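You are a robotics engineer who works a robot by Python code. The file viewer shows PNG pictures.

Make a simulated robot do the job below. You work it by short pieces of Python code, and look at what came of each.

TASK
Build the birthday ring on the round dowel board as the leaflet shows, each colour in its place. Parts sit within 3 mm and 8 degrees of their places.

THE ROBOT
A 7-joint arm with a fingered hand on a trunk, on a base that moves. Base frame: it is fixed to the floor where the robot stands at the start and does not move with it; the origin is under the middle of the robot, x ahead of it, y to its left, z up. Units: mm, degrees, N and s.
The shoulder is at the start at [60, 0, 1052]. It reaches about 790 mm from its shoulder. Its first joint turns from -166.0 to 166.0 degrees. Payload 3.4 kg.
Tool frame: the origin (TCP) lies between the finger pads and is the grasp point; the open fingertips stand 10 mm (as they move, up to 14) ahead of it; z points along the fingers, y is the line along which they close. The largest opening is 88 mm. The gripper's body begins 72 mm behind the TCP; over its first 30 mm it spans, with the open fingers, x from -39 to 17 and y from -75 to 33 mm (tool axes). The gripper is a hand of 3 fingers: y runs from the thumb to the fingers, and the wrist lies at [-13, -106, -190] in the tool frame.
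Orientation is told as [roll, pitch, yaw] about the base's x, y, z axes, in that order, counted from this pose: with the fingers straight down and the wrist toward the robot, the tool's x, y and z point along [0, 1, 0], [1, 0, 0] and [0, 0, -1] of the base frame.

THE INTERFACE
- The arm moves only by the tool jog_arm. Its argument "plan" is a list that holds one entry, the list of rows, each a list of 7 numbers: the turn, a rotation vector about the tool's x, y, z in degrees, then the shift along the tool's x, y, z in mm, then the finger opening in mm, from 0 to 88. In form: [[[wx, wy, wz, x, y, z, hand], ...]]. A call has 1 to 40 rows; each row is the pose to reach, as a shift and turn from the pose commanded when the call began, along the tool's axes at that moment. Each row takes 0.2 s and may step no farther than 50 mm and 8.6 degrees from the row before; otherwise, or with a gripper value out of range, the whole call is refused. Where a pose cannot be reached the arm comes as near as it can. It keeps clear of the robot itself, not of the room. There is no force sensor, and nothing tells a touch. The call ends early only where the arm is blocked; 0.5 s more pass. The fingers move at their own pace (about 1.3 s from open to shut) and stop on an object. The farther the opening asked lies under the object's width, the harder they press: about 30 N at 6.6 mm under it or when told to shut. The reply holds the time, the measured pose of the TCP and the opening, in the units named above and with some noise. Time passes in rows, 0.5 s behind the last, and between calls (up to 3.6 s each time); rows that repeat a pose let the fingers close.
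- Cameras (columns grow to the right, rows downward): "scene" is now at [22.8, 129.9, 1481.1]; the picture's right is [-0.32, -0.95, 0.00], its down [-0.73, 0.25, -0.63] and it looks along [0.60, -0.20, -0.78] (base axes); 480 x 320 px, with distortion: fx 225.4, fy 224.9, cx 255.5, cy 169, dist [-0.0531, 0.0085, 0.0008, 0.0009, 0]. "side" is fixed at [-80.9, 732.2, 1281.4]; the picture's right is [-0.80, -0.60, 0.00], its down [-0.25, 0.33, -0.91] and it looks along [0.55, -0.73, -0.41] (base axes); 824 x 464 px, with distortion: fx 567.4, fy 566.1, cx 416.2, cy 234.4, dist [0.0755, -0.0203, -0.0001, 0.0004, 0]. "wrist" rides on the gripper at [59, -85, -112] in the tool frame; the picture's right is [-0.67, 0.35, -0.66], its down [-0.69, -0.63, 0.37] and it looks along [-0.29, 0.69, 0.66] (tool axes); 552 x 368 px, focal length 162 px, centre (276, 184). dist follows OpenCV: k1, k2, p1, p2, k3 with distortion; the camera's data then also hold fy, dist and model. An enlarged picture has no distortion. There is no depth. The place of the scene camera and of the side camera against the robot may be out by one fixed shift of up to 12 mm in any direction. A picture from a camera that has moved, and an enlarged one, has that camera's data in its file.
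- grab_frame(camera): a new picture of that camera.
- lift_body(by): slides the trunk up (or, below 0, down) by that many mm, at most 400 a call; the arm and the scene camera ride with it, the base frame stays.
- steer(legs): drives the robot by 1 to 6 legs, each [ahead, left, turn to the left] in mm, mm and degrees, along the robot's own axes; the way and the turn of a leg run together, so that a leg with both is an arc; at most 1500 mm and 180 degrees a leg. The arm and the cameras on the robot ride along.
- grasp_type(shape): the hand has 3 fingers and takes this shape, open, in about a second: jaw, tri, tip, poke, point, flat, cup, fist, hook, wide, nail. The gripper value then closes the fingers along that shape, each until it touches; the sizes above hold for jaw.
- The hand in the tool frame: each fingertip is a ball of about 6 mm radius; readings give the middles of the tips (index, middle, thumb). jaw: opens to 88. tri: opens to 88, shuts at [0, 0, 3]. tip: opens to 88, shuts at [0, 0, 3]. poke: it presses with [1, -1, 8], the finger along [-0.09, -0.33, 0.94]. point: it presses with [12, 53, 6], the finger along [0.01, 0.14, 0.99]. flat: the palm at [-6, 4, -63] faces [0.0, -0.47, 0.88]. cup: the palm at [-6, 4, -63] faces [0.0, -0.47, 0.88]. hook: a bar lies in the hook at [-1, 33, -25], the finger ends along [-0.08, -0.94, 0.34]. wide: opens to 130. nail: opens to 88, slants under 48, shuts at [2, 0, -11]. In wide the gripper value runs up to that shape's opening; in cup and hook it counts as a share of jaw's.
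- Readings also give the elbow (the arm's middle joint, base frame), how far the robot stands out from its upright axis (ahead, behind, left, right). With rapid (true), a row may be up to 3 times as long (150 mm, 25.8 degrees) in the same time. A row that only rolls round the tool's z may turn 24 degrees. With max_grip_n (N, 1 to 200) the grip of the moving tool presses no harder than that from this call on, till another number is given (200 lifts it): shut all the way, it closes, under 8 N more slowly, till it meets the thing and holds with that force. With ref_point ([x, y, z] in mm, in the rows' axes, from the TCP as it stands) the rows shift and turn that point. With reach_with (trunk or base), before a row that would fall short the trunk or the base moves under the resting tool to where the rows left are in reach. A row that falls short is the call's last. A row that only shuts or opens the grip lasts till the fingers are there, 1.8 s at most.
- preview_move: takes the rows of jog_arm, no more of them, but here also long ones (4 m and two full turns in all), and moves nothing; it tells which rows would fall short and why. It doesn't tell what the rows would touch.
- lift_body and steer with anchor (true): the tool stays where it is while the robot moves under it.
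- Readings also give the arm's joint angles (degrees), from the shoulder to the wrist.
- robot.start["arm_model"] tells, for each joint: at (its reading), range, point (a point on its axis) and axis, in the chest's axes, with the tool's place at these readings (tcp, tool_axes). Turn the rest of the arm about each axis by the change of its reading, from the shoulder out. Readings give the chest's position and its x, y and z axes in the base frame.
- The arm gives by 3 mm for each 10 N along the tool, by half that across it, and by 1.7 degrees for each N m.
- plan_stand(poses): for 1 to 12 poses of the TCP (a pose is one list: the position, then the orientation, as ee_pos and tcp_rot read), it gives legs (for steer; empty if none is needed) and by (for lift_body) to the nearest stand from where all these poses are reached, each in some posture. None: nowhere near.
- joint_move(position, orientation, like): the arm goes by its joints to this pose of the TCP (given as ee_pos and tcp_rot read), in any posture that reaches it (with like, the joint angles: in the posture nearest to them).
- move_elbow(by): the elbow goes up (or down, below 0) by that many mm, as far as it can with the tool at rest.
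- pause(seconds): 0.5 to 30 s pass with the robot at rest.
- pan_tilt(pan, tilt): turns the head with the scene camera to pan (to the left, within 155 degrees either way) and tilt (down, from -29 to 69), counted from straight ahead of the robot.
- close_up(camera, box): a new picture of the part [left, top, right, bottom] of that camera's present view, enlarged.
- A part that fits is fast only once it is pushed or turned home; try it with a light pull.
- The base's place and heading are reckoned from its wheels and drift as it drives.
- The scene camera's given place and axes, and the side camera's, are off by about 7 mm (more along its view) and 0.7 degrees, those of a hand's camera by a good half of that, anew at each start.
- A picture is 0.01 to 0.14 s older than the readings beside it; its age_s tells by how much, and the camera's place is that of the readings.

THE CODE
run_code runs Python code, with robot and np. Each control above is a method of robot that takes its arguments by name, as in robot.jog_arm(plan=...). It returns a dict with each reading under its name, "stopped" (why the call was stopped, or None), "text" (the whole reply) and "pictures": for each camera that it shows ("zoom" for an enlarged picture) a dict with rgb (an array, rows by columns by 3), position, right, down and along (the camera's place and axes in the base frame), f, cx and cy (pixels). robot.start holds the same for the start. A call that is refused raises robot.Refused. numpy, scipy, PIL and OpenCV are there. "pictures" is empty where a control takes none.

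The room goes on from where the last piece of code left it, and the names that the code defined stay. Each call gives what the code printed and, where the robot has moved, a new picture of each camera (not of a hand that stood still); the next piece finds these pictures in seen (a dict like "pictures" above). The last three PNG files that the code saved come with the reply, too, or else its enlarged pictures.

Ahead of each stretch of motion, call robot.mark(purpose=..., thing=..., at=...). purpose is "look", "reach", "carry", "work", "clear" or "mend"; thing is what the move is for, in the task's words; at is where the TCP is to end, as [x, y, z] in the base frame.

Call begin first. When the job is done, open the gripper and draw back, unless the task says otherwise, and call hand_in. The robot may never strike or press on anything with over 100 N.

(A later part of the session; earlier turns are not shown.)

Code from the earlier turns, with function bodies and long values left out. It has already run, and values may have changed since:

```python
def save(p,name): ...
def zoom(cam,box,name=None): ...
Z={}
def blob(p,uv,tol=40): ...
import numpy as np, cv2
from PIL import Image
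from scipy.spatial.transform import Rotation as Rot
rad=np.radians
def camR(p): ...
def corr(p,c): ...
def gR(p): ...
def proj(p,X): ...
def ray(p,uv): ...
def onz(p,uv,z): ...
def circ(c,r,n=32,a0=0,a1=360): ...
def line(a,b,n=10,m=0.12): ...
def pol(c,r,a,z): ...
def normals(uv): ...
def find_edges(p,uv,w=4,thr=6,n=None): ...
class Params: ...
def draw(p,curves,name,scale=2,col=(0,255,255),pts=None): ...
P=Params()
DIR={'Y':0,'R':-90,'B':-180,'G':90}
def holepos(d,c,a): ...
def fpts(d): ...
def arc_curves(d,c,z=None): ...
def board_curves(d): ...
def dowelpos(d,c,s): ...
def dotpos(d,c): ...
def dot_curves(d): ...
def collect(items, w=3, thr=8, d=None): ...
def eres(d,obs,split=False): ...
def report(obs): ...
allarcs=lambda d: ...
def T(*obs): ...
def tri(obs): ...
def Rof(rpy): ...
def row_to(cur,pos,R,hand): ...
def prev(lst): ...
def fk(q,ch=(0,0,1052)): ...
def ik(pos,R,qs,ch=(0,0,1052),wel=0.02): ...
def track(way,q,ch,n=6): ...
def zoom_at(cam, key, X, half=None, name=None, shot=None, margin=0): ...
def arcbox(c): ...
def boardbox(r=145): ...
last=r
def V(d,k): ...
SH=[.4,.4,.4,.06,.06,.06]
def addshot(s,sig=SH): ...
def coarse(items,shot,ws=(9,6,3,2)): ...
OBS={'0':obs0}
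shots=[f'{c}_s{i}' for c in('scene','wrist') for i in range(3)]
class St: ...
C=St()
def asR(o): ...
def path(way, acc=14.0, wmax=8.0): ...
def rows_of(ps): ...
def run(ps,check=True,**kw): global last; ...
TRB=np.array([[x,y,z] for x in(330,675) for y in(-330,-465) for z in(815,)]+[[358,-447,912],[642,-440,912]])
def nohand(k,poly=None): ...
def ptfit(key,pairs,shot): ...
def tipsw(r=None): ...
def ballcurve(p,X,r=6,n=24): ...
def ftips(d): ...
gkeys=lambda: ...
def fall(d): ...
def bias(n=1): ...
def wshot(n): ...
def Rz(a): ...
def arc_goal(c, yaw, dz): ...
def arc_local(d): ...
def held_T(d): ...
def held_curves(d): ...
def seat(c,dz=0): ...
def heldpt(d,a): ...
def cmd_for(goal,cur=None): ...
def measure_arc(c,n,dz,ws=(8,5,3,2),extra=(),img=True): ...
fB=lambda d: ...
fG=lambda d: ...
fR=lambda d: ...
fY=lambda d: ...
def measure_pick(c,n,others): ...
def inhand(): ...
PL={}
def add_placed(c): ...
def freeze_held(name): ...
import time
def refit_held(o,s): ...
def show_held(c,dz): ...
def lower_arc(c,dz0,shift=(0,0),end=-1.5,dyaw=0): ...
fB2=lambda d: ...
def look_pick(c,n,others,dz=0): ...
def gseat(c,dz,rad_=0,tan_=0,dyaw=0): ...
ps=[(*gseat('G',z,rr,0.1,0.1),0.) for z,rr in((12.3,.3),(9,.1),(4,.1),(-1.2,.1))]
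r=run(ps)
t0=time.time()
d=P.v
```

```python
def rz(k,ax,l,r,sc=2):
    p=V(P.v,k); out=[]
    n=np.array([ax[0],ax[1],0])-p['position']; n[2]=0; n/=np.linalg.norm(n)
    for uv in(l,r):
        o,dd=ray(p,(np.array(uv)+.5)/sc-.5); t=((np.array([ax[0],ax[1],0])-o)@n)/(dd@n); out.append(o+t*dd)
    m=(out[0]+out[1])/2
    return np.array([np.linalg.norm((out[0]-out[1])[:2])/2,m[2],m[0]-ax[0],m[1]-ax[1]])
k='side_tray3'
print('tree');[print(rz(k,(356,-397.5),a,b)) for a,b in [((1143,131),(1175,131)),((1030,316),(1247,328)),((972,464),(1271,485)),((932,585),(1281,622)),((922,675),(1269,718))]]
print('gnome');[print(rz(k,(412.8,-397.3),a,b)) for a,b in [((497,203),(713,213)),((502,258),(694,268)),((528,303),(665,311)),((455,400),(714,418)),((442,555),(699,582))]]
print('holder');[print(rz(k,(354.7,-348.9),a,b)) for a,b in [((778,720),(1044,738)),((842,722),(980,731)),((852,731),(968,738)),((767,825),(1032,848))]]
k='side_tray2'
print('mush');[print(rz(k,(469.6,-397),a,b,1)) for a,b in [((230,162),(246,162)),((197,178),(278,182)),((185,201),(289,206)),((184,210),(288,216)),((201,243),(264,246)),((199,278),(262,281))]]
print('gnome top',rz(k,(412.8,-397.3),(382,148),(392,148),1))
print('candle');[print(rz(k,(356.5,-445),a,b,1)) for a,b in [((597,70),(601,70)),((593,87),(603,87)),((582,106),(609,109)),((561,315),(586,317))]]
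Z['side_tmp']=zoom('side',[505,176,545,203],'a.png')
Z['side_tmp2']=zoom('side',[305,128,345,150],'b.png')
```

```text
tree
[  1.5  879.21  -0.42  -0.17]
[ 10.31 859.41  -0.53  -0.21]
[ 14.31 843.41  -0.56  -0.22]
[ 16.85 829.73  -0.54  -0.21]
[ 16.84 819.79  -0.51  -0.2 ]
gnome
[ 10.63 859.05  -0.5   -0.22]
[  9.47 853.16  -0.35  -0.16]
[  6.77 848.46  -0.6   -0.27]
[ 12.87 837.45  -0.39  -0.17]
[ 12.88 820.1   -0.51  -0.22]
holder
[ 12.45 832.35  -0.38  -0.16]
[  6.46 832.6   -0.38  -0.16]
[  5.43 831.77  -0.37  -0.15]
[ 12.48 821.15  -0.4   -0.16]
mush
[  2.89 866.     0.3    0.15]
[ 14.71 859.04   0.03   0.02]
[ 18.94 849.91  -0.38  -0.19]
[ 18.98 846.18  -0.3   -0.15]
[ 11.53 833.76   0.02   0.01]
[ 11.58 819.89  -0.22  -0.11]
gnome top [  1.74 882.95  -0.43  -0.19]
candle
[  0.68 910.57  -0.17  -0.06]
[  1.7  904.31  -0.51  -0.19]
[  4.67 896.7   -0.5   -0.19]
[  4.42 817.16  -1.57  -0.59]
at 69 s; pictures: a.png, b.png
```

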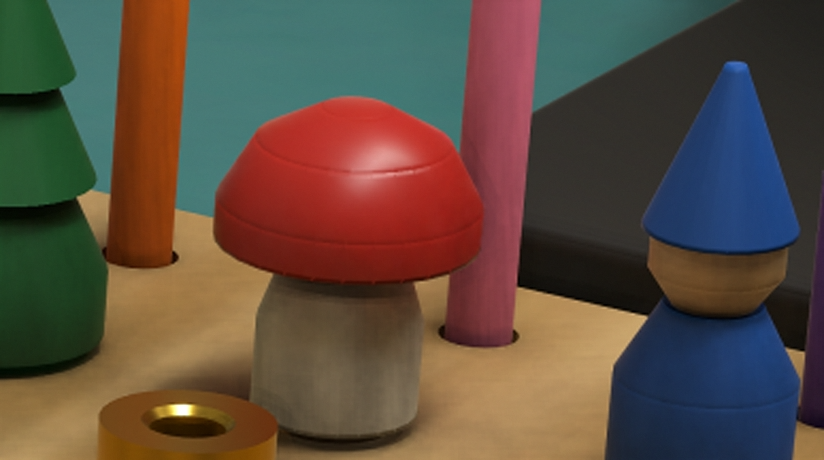

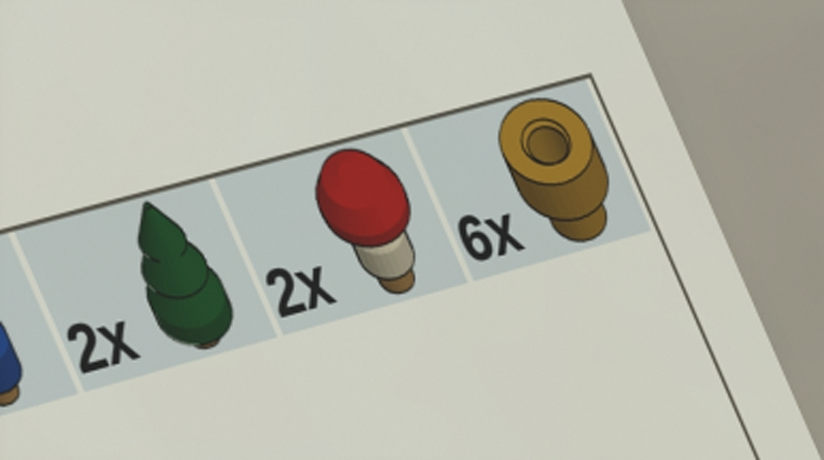

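```python
PROF={
'holder':dict(seg=[(12.5,1.0,12.5,12)],circ=[(12.5,12,'all'),(6.45,12,'all')],peg=(7.4,-12)),
'tree':dict(seg=[(16.9,0.5,16.9,10),(16.9,10,11.3,21),(14.3,24,8.3,36.5),(10.3,40,1.5,59.7)],circ=[(14.3,24,'front'),(10.3,40,'front')],peg=(7.4,-12)),
'gnome':dict(seg=[(12.9,0.5,12.9,18),(12.9,18,7.2,28.3),(10.6,39.5,1.7,63.5)],circ=[(10.6,39.5,'front')],peg=(7.4,-12)),
'mush':dict(seg=[(11.55,0.5,11.55,14),(19,26.5,19,30.5),(19,30.5,14.7,39.5)],circ=[(19,26.5,'front')],peg=(7.4,-12)),
'candle':dict(seg=[(4.6,16,4.6,50),(4.6,50,4.6,90),(4.6,91,1.7,98.5)],circ=[],peg=(4.6,1))}
def rev(kind,X,R,cam,peg=False,prof=None):
    pr=PROF[kind] if prof is None else prof; c=R.T@(cam-X); rho=np.hypot(c[0],c[1]); ph=np.arctan2(c[1],c[0]); out=[]
    segs=list(pr['seg'])
    if peg: segs.append((pr['peg'][0],pr['peg'][1]+1,pr['peg'][0],-3 if kind!='candle' else 16))
    for r0,z0,r1,z1 in segs:
        n=int(np.clip(np.hypot(r1-r0,z1-z0)/1.6,3,14)); t=np.linspace(.12,.88,n); r=r0+(r1-r0)*t; z=z0+(z1-z0)*t
        a=np.arccos(np.clip((r-(r1-r0)/(z1-z0)*(z-c[2]))/rho,-.99,.99))
        for s in(-1,1): out.append(np.stack([r*np.cos(ph+s*a),r*np.sin(ph+s*a),z],1))
    for r,z,w in pr['circ']:
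        a=ph+(np.linspace(0,2*np.pi,int(r*2.4),endpoint=False) if w=='all' else np.linspace(-1.35,1.35,int(r*1.2))+(np.pi if w=='back' else 0))
        out.append(np.stack([r*np.cos(a),r*np.sin(a),np.full(len(a),float(z))],1))
    return [o@R.T+X for o in out]
def tiltR(v): return Rot.from_rotvec(rad([v[3],v[4],0])).as_matrix()
ITEMS={}
for i in range(6):
    ITEMS[f'h{i}']='holder'; P.add(f'h{i}',[354.7+56.8*i,-349,820.4,0,0],[3,3,2,.7,.7])
    ITEMS[f'f{i}']=['tree','gnome','mush','tree','mush','gnome'][i]; P.add(f'f{i}',[355.8+56.9*i,-397.3+.25*i,819.5,0,0],[3,3,2,1,1])
    ITEMS[f'c{i}']='candle'; P.add(f'c{i}',[355.6+56.6*i,-445+.5*i,805.7,0,0],[3,3,1,2,2])
CCOL=['pink','purple','pink','orange','purple','orange']
def itemfn(n,k,peg=False):
    cam=V(P.v,k)['position']
    return lambda d:rev(ITEMS[n],d[n][:3],tiltR(d[n]),cam,peg)
def fit_item(n,views,ws=(7,4,2.5),extra=[],peg=False,thr=8):
    its=[(k,itemfn(n,k,peg),.6)+((nohand(k),) if k.startswith('wrist') else ()) for k in views]
    for w in ws:
        o=collect(its,w,thr); P.solve([n]+extra,lambda d:eres(d,o),loss='cauchy',fs=max(1,w/2.5),nfev=8)
    return o
zoom_at('side','side_tray23a',TRB[[0,1,4]],margin=30); zoom_at('side','side_tray23b',TRB[[2,3,5]],margin=25)
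TV=['side_tray1','side_tray2','scene_tray20','scene_tray2','wrist_tray2','wrist_tray12']
for n in ITEMS:
    o=fit_item(n,TV); rr=eres(P.v,o)*.6
    print(n,ITEMS[n],P.v[n],P.sd[n][:3],len(rr),'inl %.2f'%np.mean(abs(rr)<.8))
for k,nm in(('side_tray2','a.png'),('scene_tray20','b.png'),('wrist_tray12','c.png')):
    draw(V(P.v,k),sum([itemfn(n,k)(P.v) for n in ITEMS],[]),nm)
print([onz(V(P.v,'wrist_h9b'),np.array(u)/2,800.5) for u in[(470,0),(760,108)]],[onz(V(P.v,'side_h9'),np.array(u)/2,800.5) for u in[(50,697),(340,570)]])
```

```text
h0 holder [ 355.46 -351.49  819.44    0.14   -0.14] [0.07 0.07 0.05] 270 inl 0.91
f0 tree [ 355.71 -397.58  819.47   -0.11   -0.21] [0.06 0.09 0.05] 391 inl 0.85
c0 candle [ 355.2  -443.32  807.1     0.16    0.29] [0.12 0.2  0.2 ] 314 inl 0.69
h1 holder [ 413.19 -352.26  819.38    0.02    0.12] [0.06 0.07 0.04] 288 inl 0.92
f1 gnome [ 412.58 -397.32  820.02    0.     -0.04] [0.06 0.09 0.07] 362 inl 0.92
c1 candle [ 412.48 -443.34  807.15   -0.03    0.02] [0.12 0.16 0.19] 272 inl 0.81
h2 holder [ 469.35 -352.12  819.35    0.25   -0.1 ] [0.06 0.08 0.05] 284 inl 0.85
f2 mush [ 469.68 -397.33  819.77   -0.42   -0.39] [0.11 0.13 0.08] 308 inl 0.76
c2 candle [ 468.83 -442.6   806.89    0.26    0.37] [0.17 0.31 0.17] 281 inl 0.74
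h3 holder [ 526.38 -351.17  819.34    0.15    0.07] [0.05 0.07 0.04] 296 inl 0.88
f3 tree [ 526.55 -397.26  819.44   -0.25   -0.06] [0.05 0.08 0.04] 509 inl 0.94
c3 candle [ 526.18 -442.65  806.7     0.26    0.25] [0.17 0.24 0.15] 298 inl 0.81
h4 holder [ 582.38 -351.87  819.26    0.1     0.21] [0.08 0.1  0.06] 207 inl 0.84
f4 mush [ 583.07 -397.19  819.49   -0.53    0.7 ] [0.13 0.18 0.13] 203 inl 0.80
c4 candle [ 583.15 -442.84  806.57    0.15    0.36] [0.16 0.21 0.19] 319 inl 0.81
h5 holder [ 640.5  -350.98  819.2     0.06    0.12] [0.12 0.12 0.07] 191 inl 0.80
f5 gnome [ 640.49 -396.84  819.57    0.33    0.36] [0.13 0.16 0.08] 287 inl 0.93
c5 candle [ 641.19 -443.22  806.43   -0.1    -0.2 ] [0.22 0.22 0.19] 264 inl 0.87
[array([ 697.72, -251.58,  800.5 ]), array([ 679.93, -409.13,  800.5 ])] [array([ 701.98, -170.61,  800.5 ]), array([ 699.58, -255.22,  800.5 ])]
at 69 s; pictures: a.png, b.png, c.png
```

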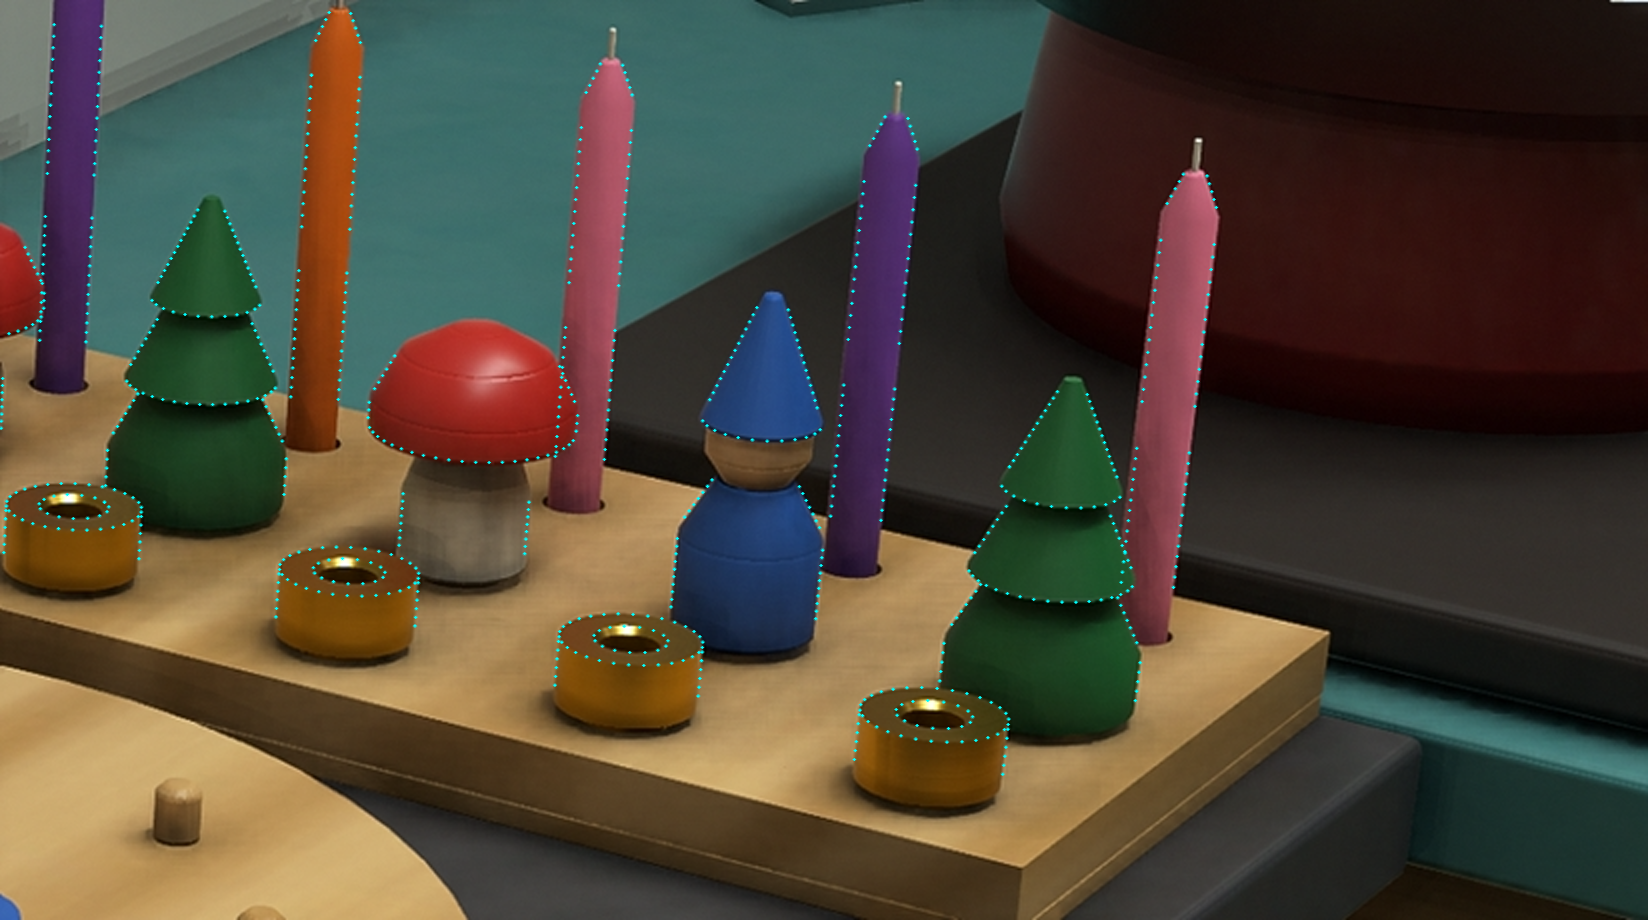

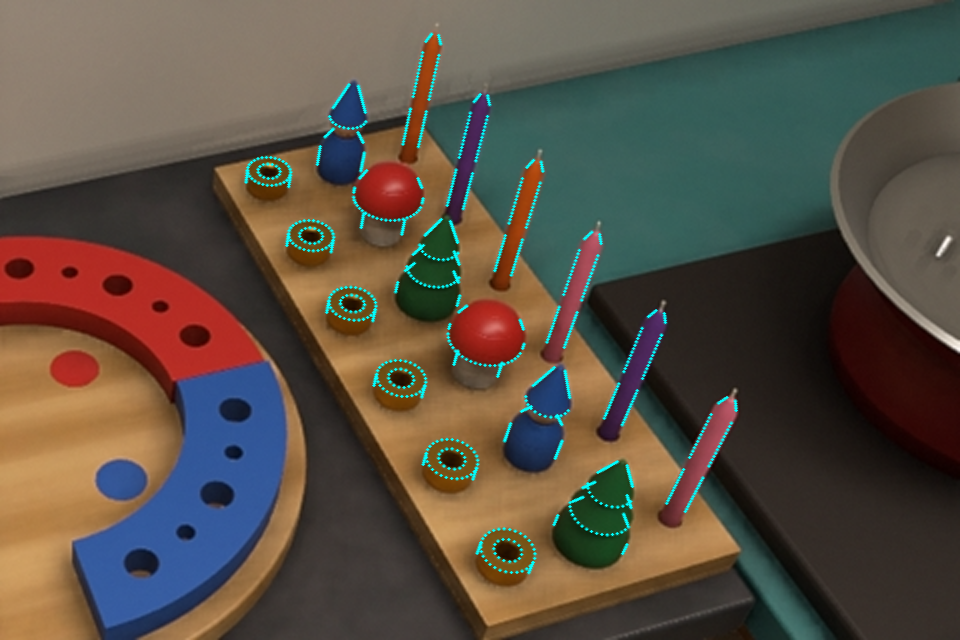

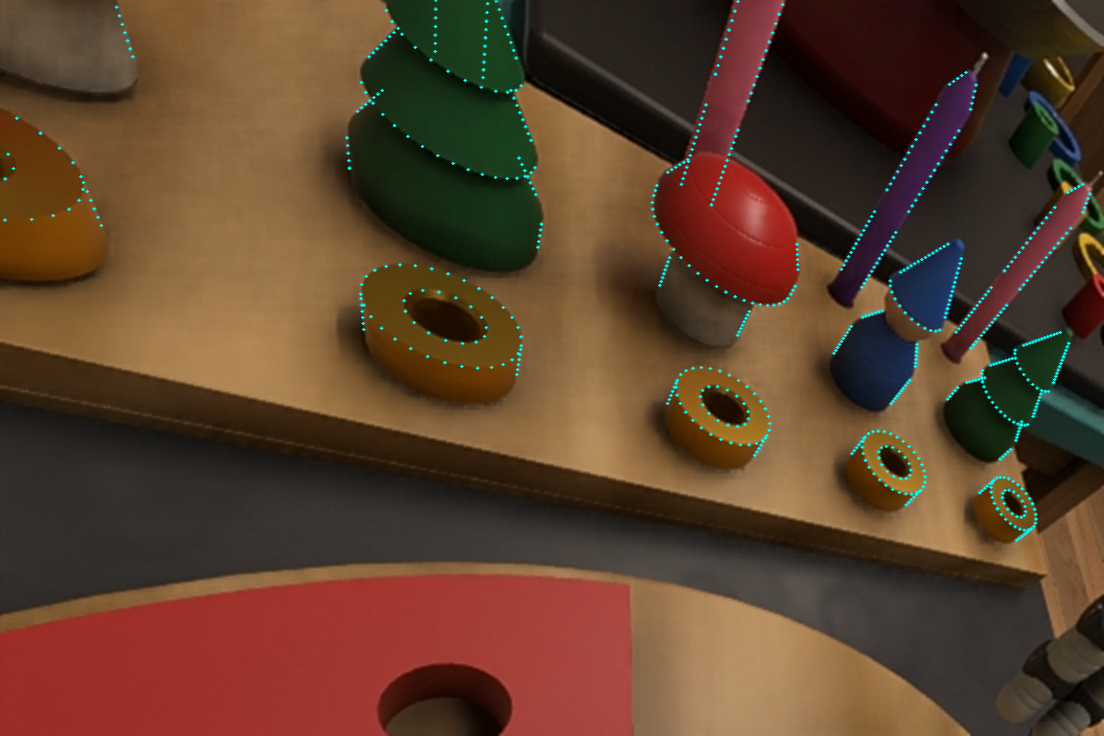

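```python
robot.mark(purpose='work',thing='green arc',at=[float(x) for x in C.p])
p,R=held_T(P.v); g=cmd_for((p+[0,0,1.3],Rz(2.0)@R))
r=run([(g[0],g[1],0.),(g[0],g[1],62.)])
INH=np.array([-2.2,-0.5])
def grasp_pose(n,yaw,h):
    # TCP for fingertip centres h above the item's base, the item's axis in the groove between the fingers
    v=P.v[n]; R=Rof([0,0,yaw]); return v[:3]+tiltR(v)@[0,0,h]-R@[INH[0],INH[1],3.0]
tgt=grasp_pose('h0',0,7.3)
robot.mark(purpose='reach',thing='candle holder',at=[float(x) for x in tgt])
ps=path([(C.p+[0,0,42],C.R,62,30,18),((410,-255,885),45,48,48,60),(tgt+[0,3,45],0,38,48,18),(tgt+[0,0,22],0,38,16)])
print(len(ps),robot.preview_move(plan=[rows_of(ps)])['text'])
r=run(ps); print(r['elbow'])
add_placed('G'); P.v['pG']=np.array([0,0,-.5])
s=wshot(24)
def box_of(n,lo=-14,hi=20,r=30): v=P.v[n]; return np.array([v[:3]+[a,b,z] for a in(-r,r) for b in(-r,r) for z in(lo,hi)])
zoom_at('wrist','wrist_p24',box_of('h0',0,50),shot=s); zoom_at('side','side_p24',box_of('h0',0,70)); zoom_at('side','side_b24',boardbox(),margin=6)
for k,nm in(('wrist_p24','a.png'),('side_p24','b.png')): draw(V(P.v,k),sum([itemfn(n,k)(P.v) for n in ('h0','h1','f0')],[]),nm)
```

```text
t 70.6 rows 2 stopped None cmd [423.66 -81.14 831.51] err [-1.66  0.74 -1.01] rot [-0.21  0.03 -0.12] open 63.0 tips [[4.4, 36.5, 3.0], [-9.2, 36.8, 4.4], [2.3, -39.0, 2.3]] q [52.4, 83.8, 93.0, 94.2, -45.8, 93.0, -91.9] chest z 970.8
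21 every row is in reach
fingertips at the last pose, as now bent (base frame): [[393.0, -345.0, 849.0], [392.0, -359.0, 848.0], [317.0, -349.0, 849.0]]
t 76.0 rows 21 stopped None cmd [ 355.94 -349.31  851.74] err [ 0.26  0.21 -0.54] rot [ 0.2 -0.1 -0.1] open 38.4 tips [[4.8, 24.5, 3.0], [-9.4, 25.1, 2.4], [-0.6, -24.5, 2.5]] q [132.9, 55.2, 97.7, 134.7, -58.7, 34.1, -0.8] chest z 972.1
[-47.3, -330.7, 1124.2]
at 76 s; pictures: scene, wrist, side, a.png, b.png
```

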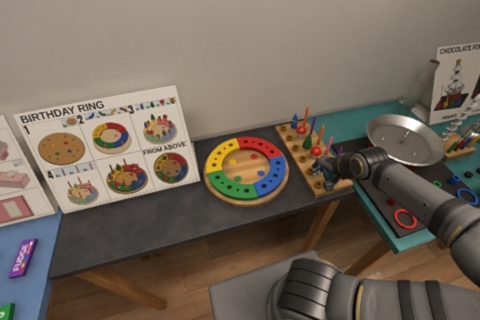

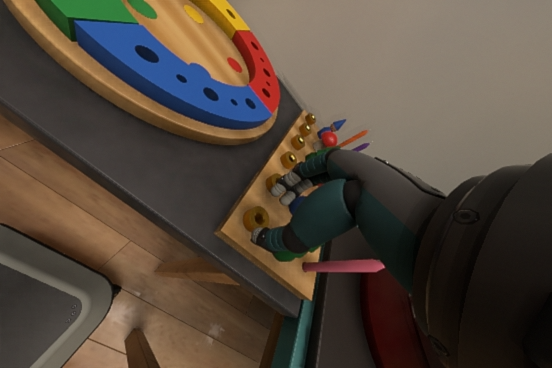

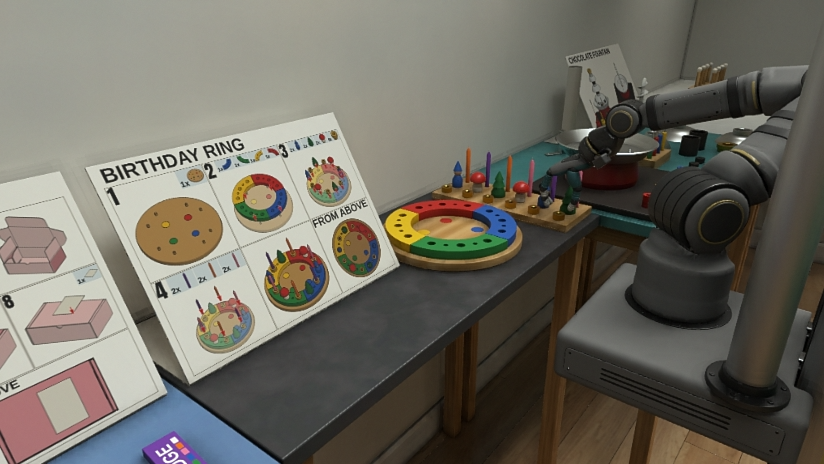

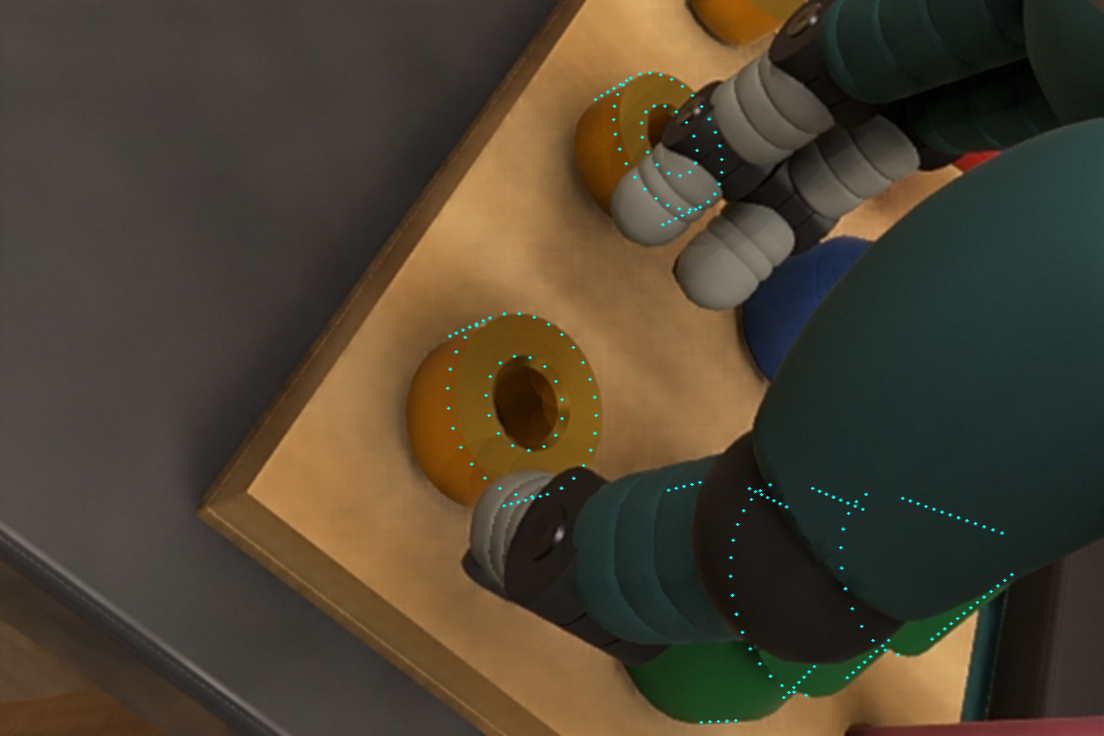

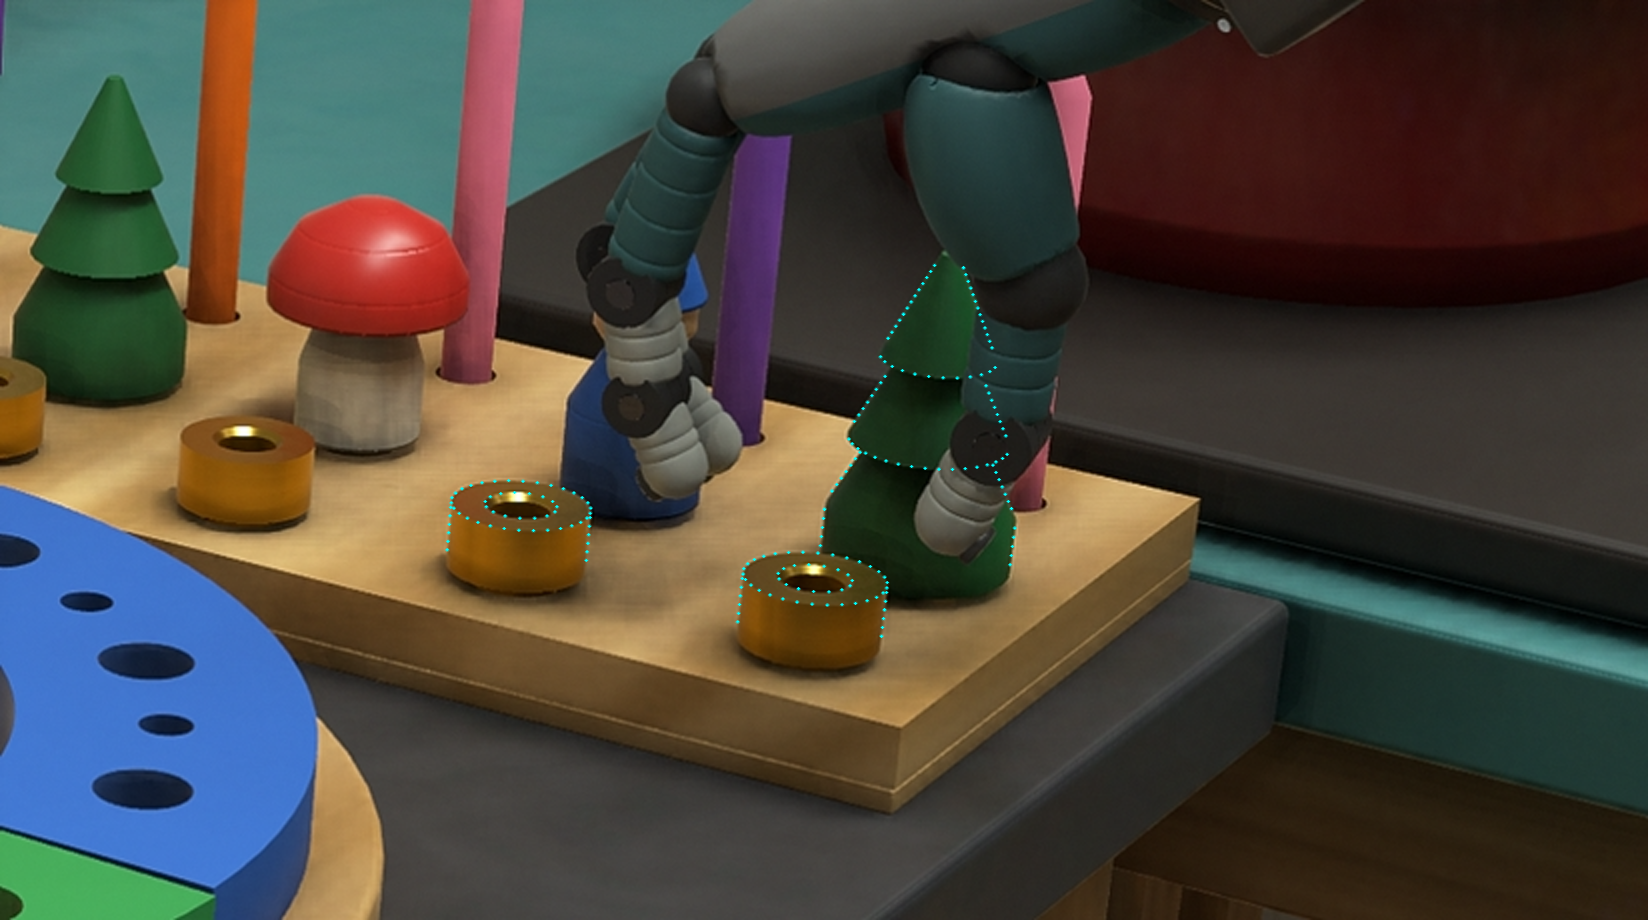

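```python
def fit_ring(n,cams=('side','scene'),names='YRBG'):
    its=[];ks_=[]
    for cam in cams:
        sh=None
        if cam=='scene': sh=f'scene_s{n}'; addshot(sh); ks_.append(sh)
        zoom_at(cam,f'{cam}_b{n}',boardbox(),margin=5,shot=sh); its+=[(f'{cam}_b{n}',PL[c],.6) for c in names]
        if cam=='scene': its.append((f'{cam}_b{n}',dot_curves,.6))
    for c in names: P.prior['p'+c]=(np.zeros(3),np.array([1,1,1.]))
    for w in(4,2):
        o=collect(its,w); P.solve(['p'+c for c in names]+ks_,lambda d:eres(d,o),loss='cauchy',nfev=8)
    report(o); print({c:P.v['p'+c] for c in 'YRBG'},[P.v[k] for k in ks_])
fit_ring(24)
draw(V(P.v,'side_b24'),sum([PL[c](P.v) for c in 'YRBG'],[]),'c.png')
def ringhole(c,a,d=None):
    d=P.v if d is None else d; b=d['board']; q=d['p'+c]; an=b[3]+DIR[c]; m=pol(b,105,an,b[2]+d['thick'][0])+[q[0],q[1],0]
    return (pol([0,0],105,a,0)-[105,0,0])@Rz(an+q[2]).T+m
tgt=grasp_pose('h0',0,7.5)
ps=path([(tgt,0,38,12)]); ps.append((ps[-1][0],ps[-1][1],0.))
r=run(ps,max_grip_n=10)
s=wshot(25)
zoom_at('wrist','wrist_p25',box_of('h0',0,20),shot=s); zoom_at('side','side_p25',box_of('h0',0,30,20),half=.08)
for k,nm in(('wrist_p25','a.png'),('side_p25','b.png')): draw(V(P.v,k),sum([itemfn(n,k)(P.v) for n in ('h0','h1')],[]),nm)
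```

```text
side_b24 154 med|r| px 0.12 inl 1.00
side_b24 154 med|r| px 0.09 inl 0.93
side_b24 151 med|r| px 0.09 inl 1.00
side_b24 137 med|r| px 0.14 inl 0.98
scene_b24 152 med|r| px 0.10 inl 1.00
scene_b24 152 med|r| px 0.15 inl 0.93
scene_b24 152 med|r| px 0.11 inl 1.00
scene_b24 144 med|r| px 0.09 inl 0.89
scene_b24 96 med|r| px 0.11 inl 1.00
{'Y': array([ 0.53,  0.23, -0.02]), 'R': array([-0.05,  0.21, -0.77]), 'B': array([ 0.28, -0.51, -0.21]), 'G': array([-0.19, -0.07, -0.75])} [array([ 0.03,  0.13,  0.  ,  0.01,  0.  , -0.01])]
t 78.4 rows 4 stopped None cmd [ 355.94 -349.31  829.94] err [ 0.96 -2.69  0.16] rot [ 0.2 -0.1 -0.1] open 17.2 tips [[4.3, 13.3, 3.1], [-9.2, 13.4, 2.7], [0.1, -15.6, 1.2]] q [130.8, 54.9, 92.8, 135.7, -62.8, 30.4, 1.0] chest z 971.8
at 78 s; pictures: scene, wrist, side, c.png, a.png, b.png
```

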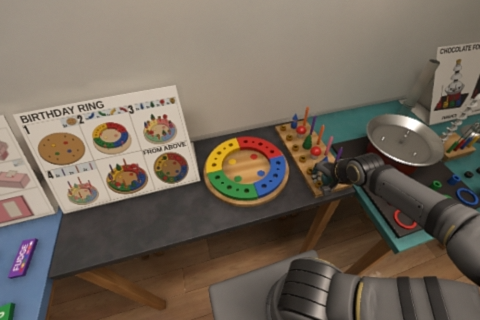

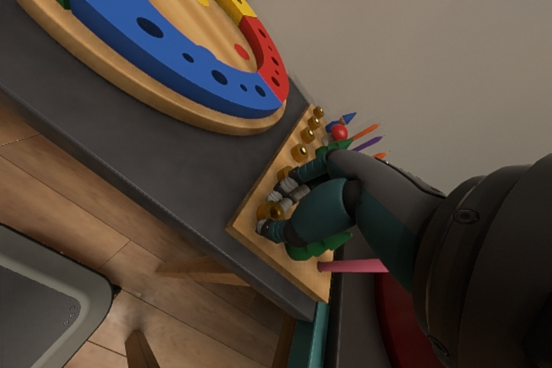

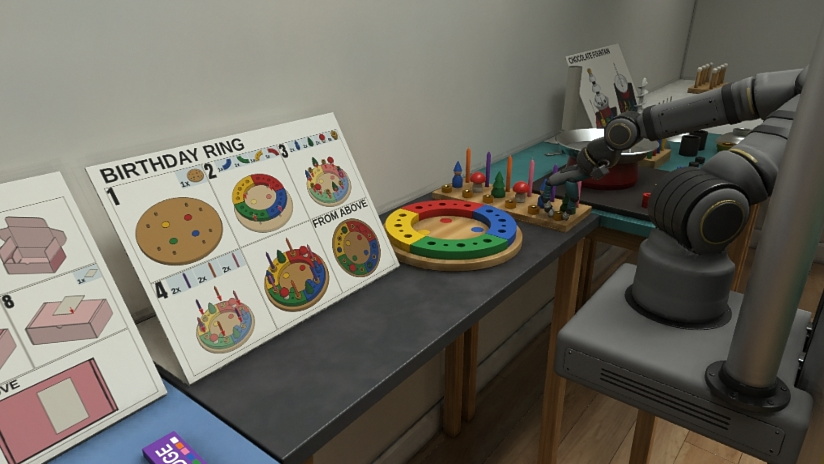

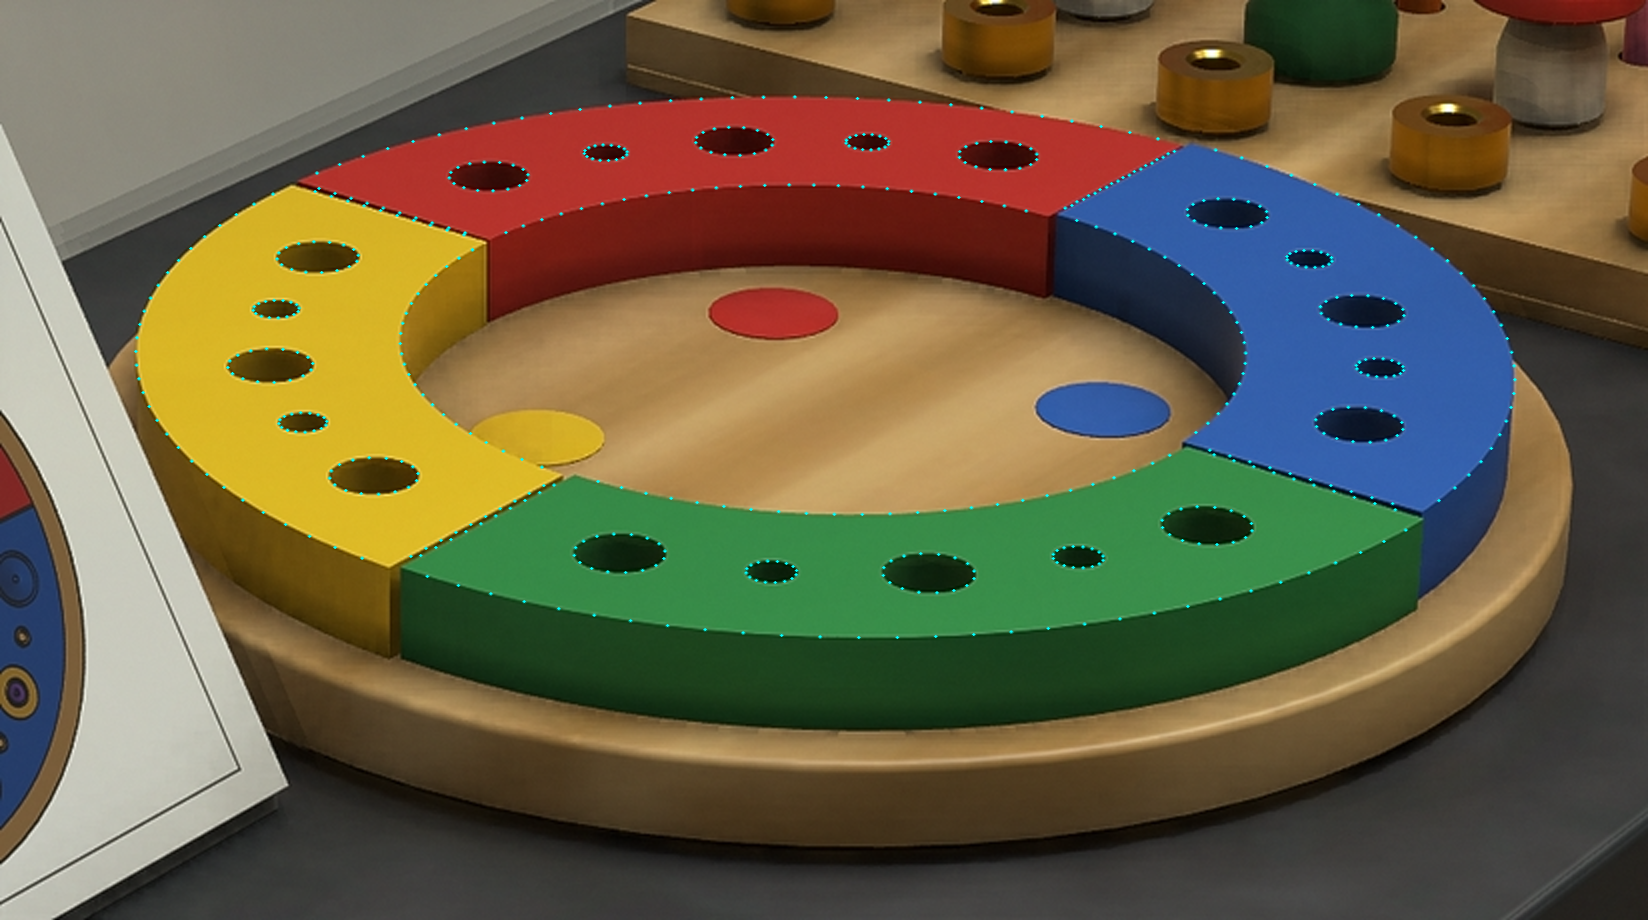

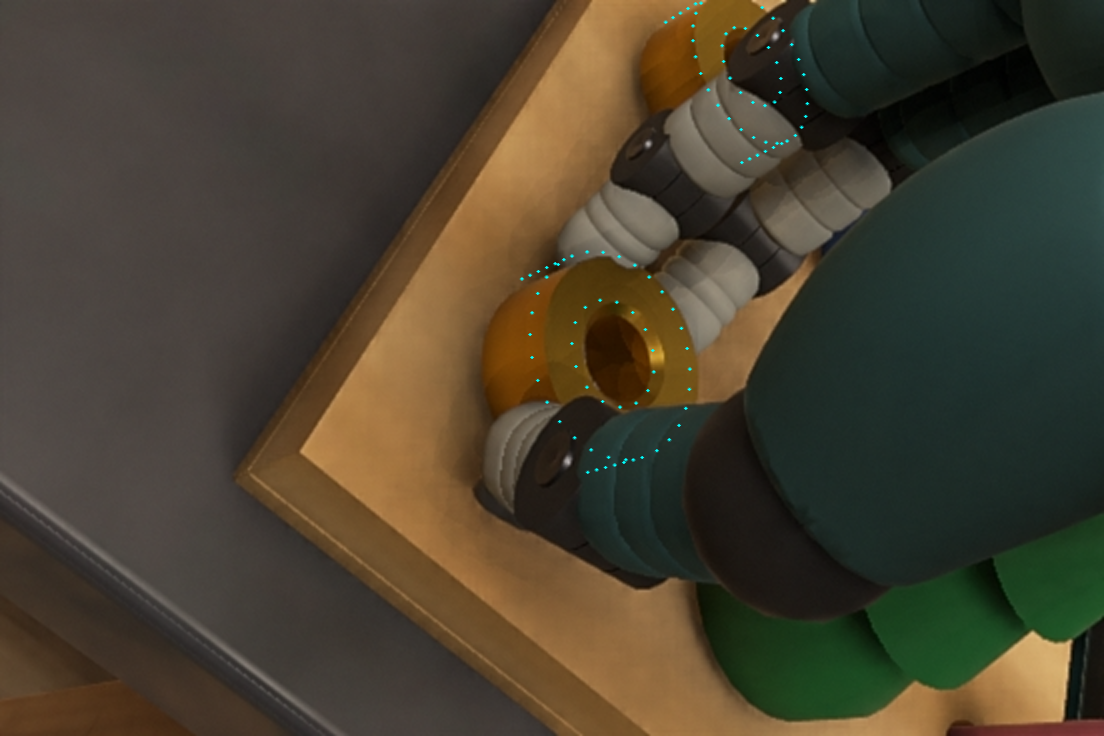

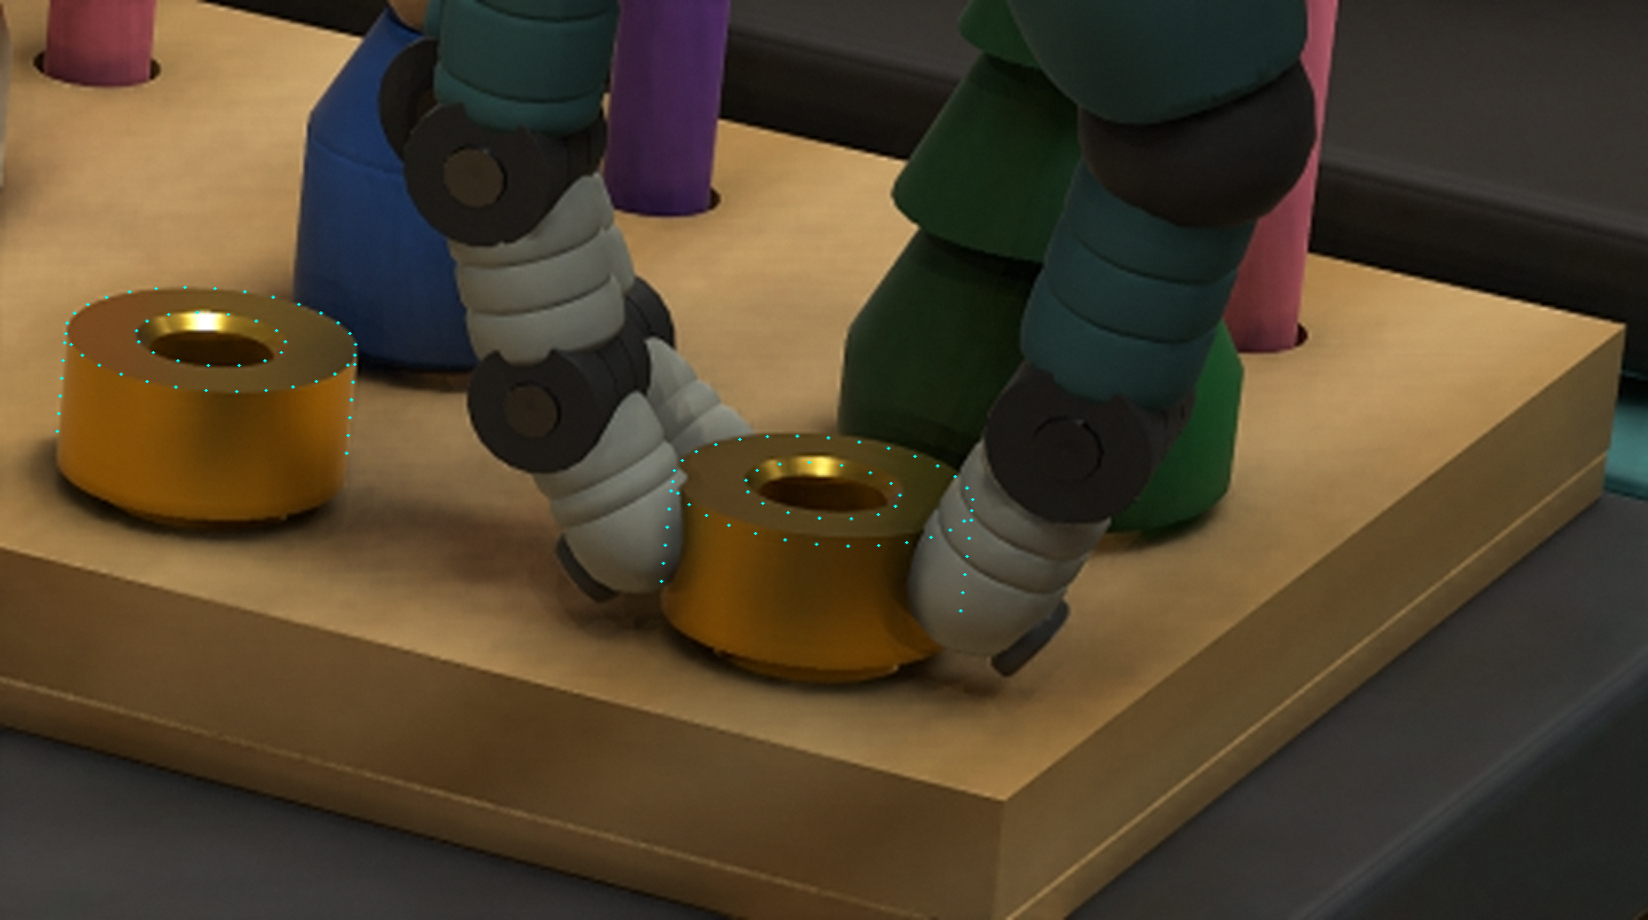

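```python
def unz(k,pts,sc=2): z=Z[k]; return ((np.array(pts,float)+.5)/sc-.5-[z['cx'],z['cy']])/z['f']*161.6+[276,184]
a=unz('wrist_p25',[(555,262),(610,175),(690,95),(770,0)]); b=unz('wrist_p25',[(880,590),(760,625),(640,595),(470,505),(485,415),(590,392),(715,398),(740,385),(745,350),(700,345),(660,272),(610,250)])
POLY_H=np.vstack([a,[(300,160),(335,143),(375,155),(445,192),(470,172),(552,148),(552,368),(430,368),(408,290),(380,258),(356,228)],b])
ring_curves=lambda d:sum([PL[c](d) for c in 'YRBG'],[])
def sub(fn,step=1): return fn
NS=[25]
def newshot():
    NS[0]+=1; return NS[0],wshot(NS[0])
G=St(); G.log=[]
P.add('it',np.zeros(5),[6,6,6,5,5])
def it_pose(d=None):
    d=P.v if d is None else d; v=d['it']; return G.X0+v[:3],tiltR(v)@G.R0
def it_fn(k,peg):
    cam=V(P.v,k)['position']; return lambda d:rev(G.kind,*it_pose(d),cam,peg)
def remember():
    X,R=it_pose(); G.rel=(C.R.T@(X-C.p),C.R.T@R)
def predicted(): return C.p+C.R@G.rel[0],C.R@G.rel[1]
def tilt_of(R): z=R[:,2]; return np.degrees(np.array([-z[1],z[0]]))
def measure_held(peg=True,poly=None,land='ring',ws=(14,9,6,4,2.5),img=True,top=None,start=None):
    n,s=newshot(); G.X0,G.R0=predicted() if start is None else start; P.v['it']=np.zeros(5); G.n=n
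    poly=G.poly if poly is None else poly
    hgt={'holder':14,'tree':45,'gnome':45,'mush':48,'candle':100}[G.kind] if top is None else top
    bx=np.array([G.X0+[a,b,z] for a in(-22,22) for b in(-22,22) for z in(-22,hgt)])
    kw,kb,kd=f'wrist_w{n}',f'wrist_z{n}',f'side_z{n}'
    Z[kw]=zoom('wrist',[70,90,370,290]); Z[kw]['shot']=s
    zoom_at('wrist',kb,bx,shot=s); zoom_at('side',kd,bx,half=.1)
    if land=='ring': L=[(kw,ring_curves,.8,nohand(kw,poly)),(kb,ring_curves,.8,nohand(kb,poly))]
    else: L=[(kw,itemfn(m,kw),.8,nohand(kw,poly)) for m in land]
    for w in(5,3,2):
        ol=collect(L[:1] if land=='ring' else L,w); P.solve([s],lambda d:eres(d,ol),loss='cauchy',nfev=6)
    ol=collect(L,2.5)
    its=[(kb,it_fn(kb,False),.7,nohand(kb,poly)),(kd,it_fn(kd,peg),.7)]
    for w in ws:
        o=collect(its,w,7); P.solve(['it'],lambda d:eres(d,o),loss='cauchy',fs=max(1,w/3),nfev=8)
    P.solve(['it',s],lambda d:eres(d,o+ol),loss='cauchy',nfev=6); G.o=o+ol
    report(o+ol[:2]); remember(); X,R=it_pose()
    print('item',X,'tilt',tilt_of(R),'moved',P.v['it'],'sd',P.sd['it'],'shot',P.v[s],'in hand',G.rel[0])
    G.log.append((n,C.p.copy(),C.R.copy(),V(P.v,kb)))
    if img:
        ex=ring_curves(P.v) if land=='ring' else []
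        A=draw(V(P.v,kb),it_fn(kb,peg)(P.v)+ex,None,1.5); B=draw(V(P.v,kd),it_fn(kd,peg)(P.v)+ex,None,1.2)
        Image.fromarray(np.hstack([A,B[:A.shape[0]]])).save('a.png')
def off(hole,tip=-14):
    X,R=it_pose(); print('shoulder - hole',X-hole,'peg end - hole',X+R@[0,0,tip]-hole)
def cmd_item(X,yaw=None,upright=1.0):
    # commanded pose that puts the held item's base at X, upright
    z=(C.R@G.rel[1])[:,2]; ax=np.cross(z,[0,0,1.]); R=Rot.from_rotvec(ax*upright*(np.arcsin(min(1,np.linalg.norm(ax)))/max(np.linalg.norm(ax),1e-9))).as_matrix()@C.R
    if yaw is not None: y=R[:,1]; R=Rz(yaw-np.degrees(np.arctan2(y[1],y[0])))@R
    return np.asarray(X)-R@G.rel[0],R
G.kind='holder'; G.poly=POLY_H; G.rel=(C.R.T@(P.v['h0'][:3]-C.p),C.R.T)
measure_held(peg=False,land=['h2','h3','h4'],img=False)
hole=ringhole('B',0); g=cmd_item(hole+[0,0,19],0)
robot.mark(purpose='carry',thing='candle holder',at=[float(x) for x in g[0]-[0,0,19]])
ps=path([(C.p+[0,0,16],C.R,0,10),(C.p+[0,0,50],C.R,0,25,18),(g[0]+[0,0,14],g[1],0,45,13),(g[0],g[1],0,12)],acc=11)
r=run(ps)
measure_held(); off(hole)
```

```text
wrist_z26 33 med|r| px 0.18 inl 0.94
side_z26 40 med|r| px 0.17 inl 0.90
wrist_w26 34 med|r| px 0.32 inl 0.76
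wrist_w26 45 med|r| px 0.32 inl 0.73
item [ 356.04 -352.95  819.3 ] tilt [0.84 0.72] moved [ 0.58 -1.46 -0.15  0.84  0.72] sd [0.13 0.24 0.11 0.19 0.24] shot [-0.17 -0.04 -0.41  0.    0.02  0.01] in hand [-3.64  0.1  10.65]
t 81.0 rows 10 stopped None cmd [ 423.33 -228.49  867.92] err [-0.03  0.19  0.78] rot [-0.16  0.22 -0.2 ] open 14.9 tips [[5.5, 12.4, 2.4], [-10.1, 13.9, 3.7], [0.1, -14.9, 2.0]] q [117.5, 29.3, 105.7, 137.2, -56.4, 21.1, 29.2] chest z 971.9
wrist_z27 29 med|r| px 0.27 inl 0.97
side_z27 49 med|r| px 0.26 inl 0.73
wrist_w27 303 med|r| px 0.22 inl 0.94
wrist_z27 61 med|r| px 0.70 inl 0.67
item [ 424.2  -233.8   857.42] tilt [3.42 0.43] moved [ 0.64 -1.52  0.09  3.42  0.43] sd [0.08 0.09 0.06 0.17 0.22] shot [ 0.63 -0.34 -0.12  0.03  0.04 -0.  ] in hand [-5.16  0.74 10.58]
shoulder - hole [ 0.64 -1.52 19.09] peg end - hole [ 0.54 -0.68  5.12]
at 81 s; pictures: scene, wrist, side, a.png
```

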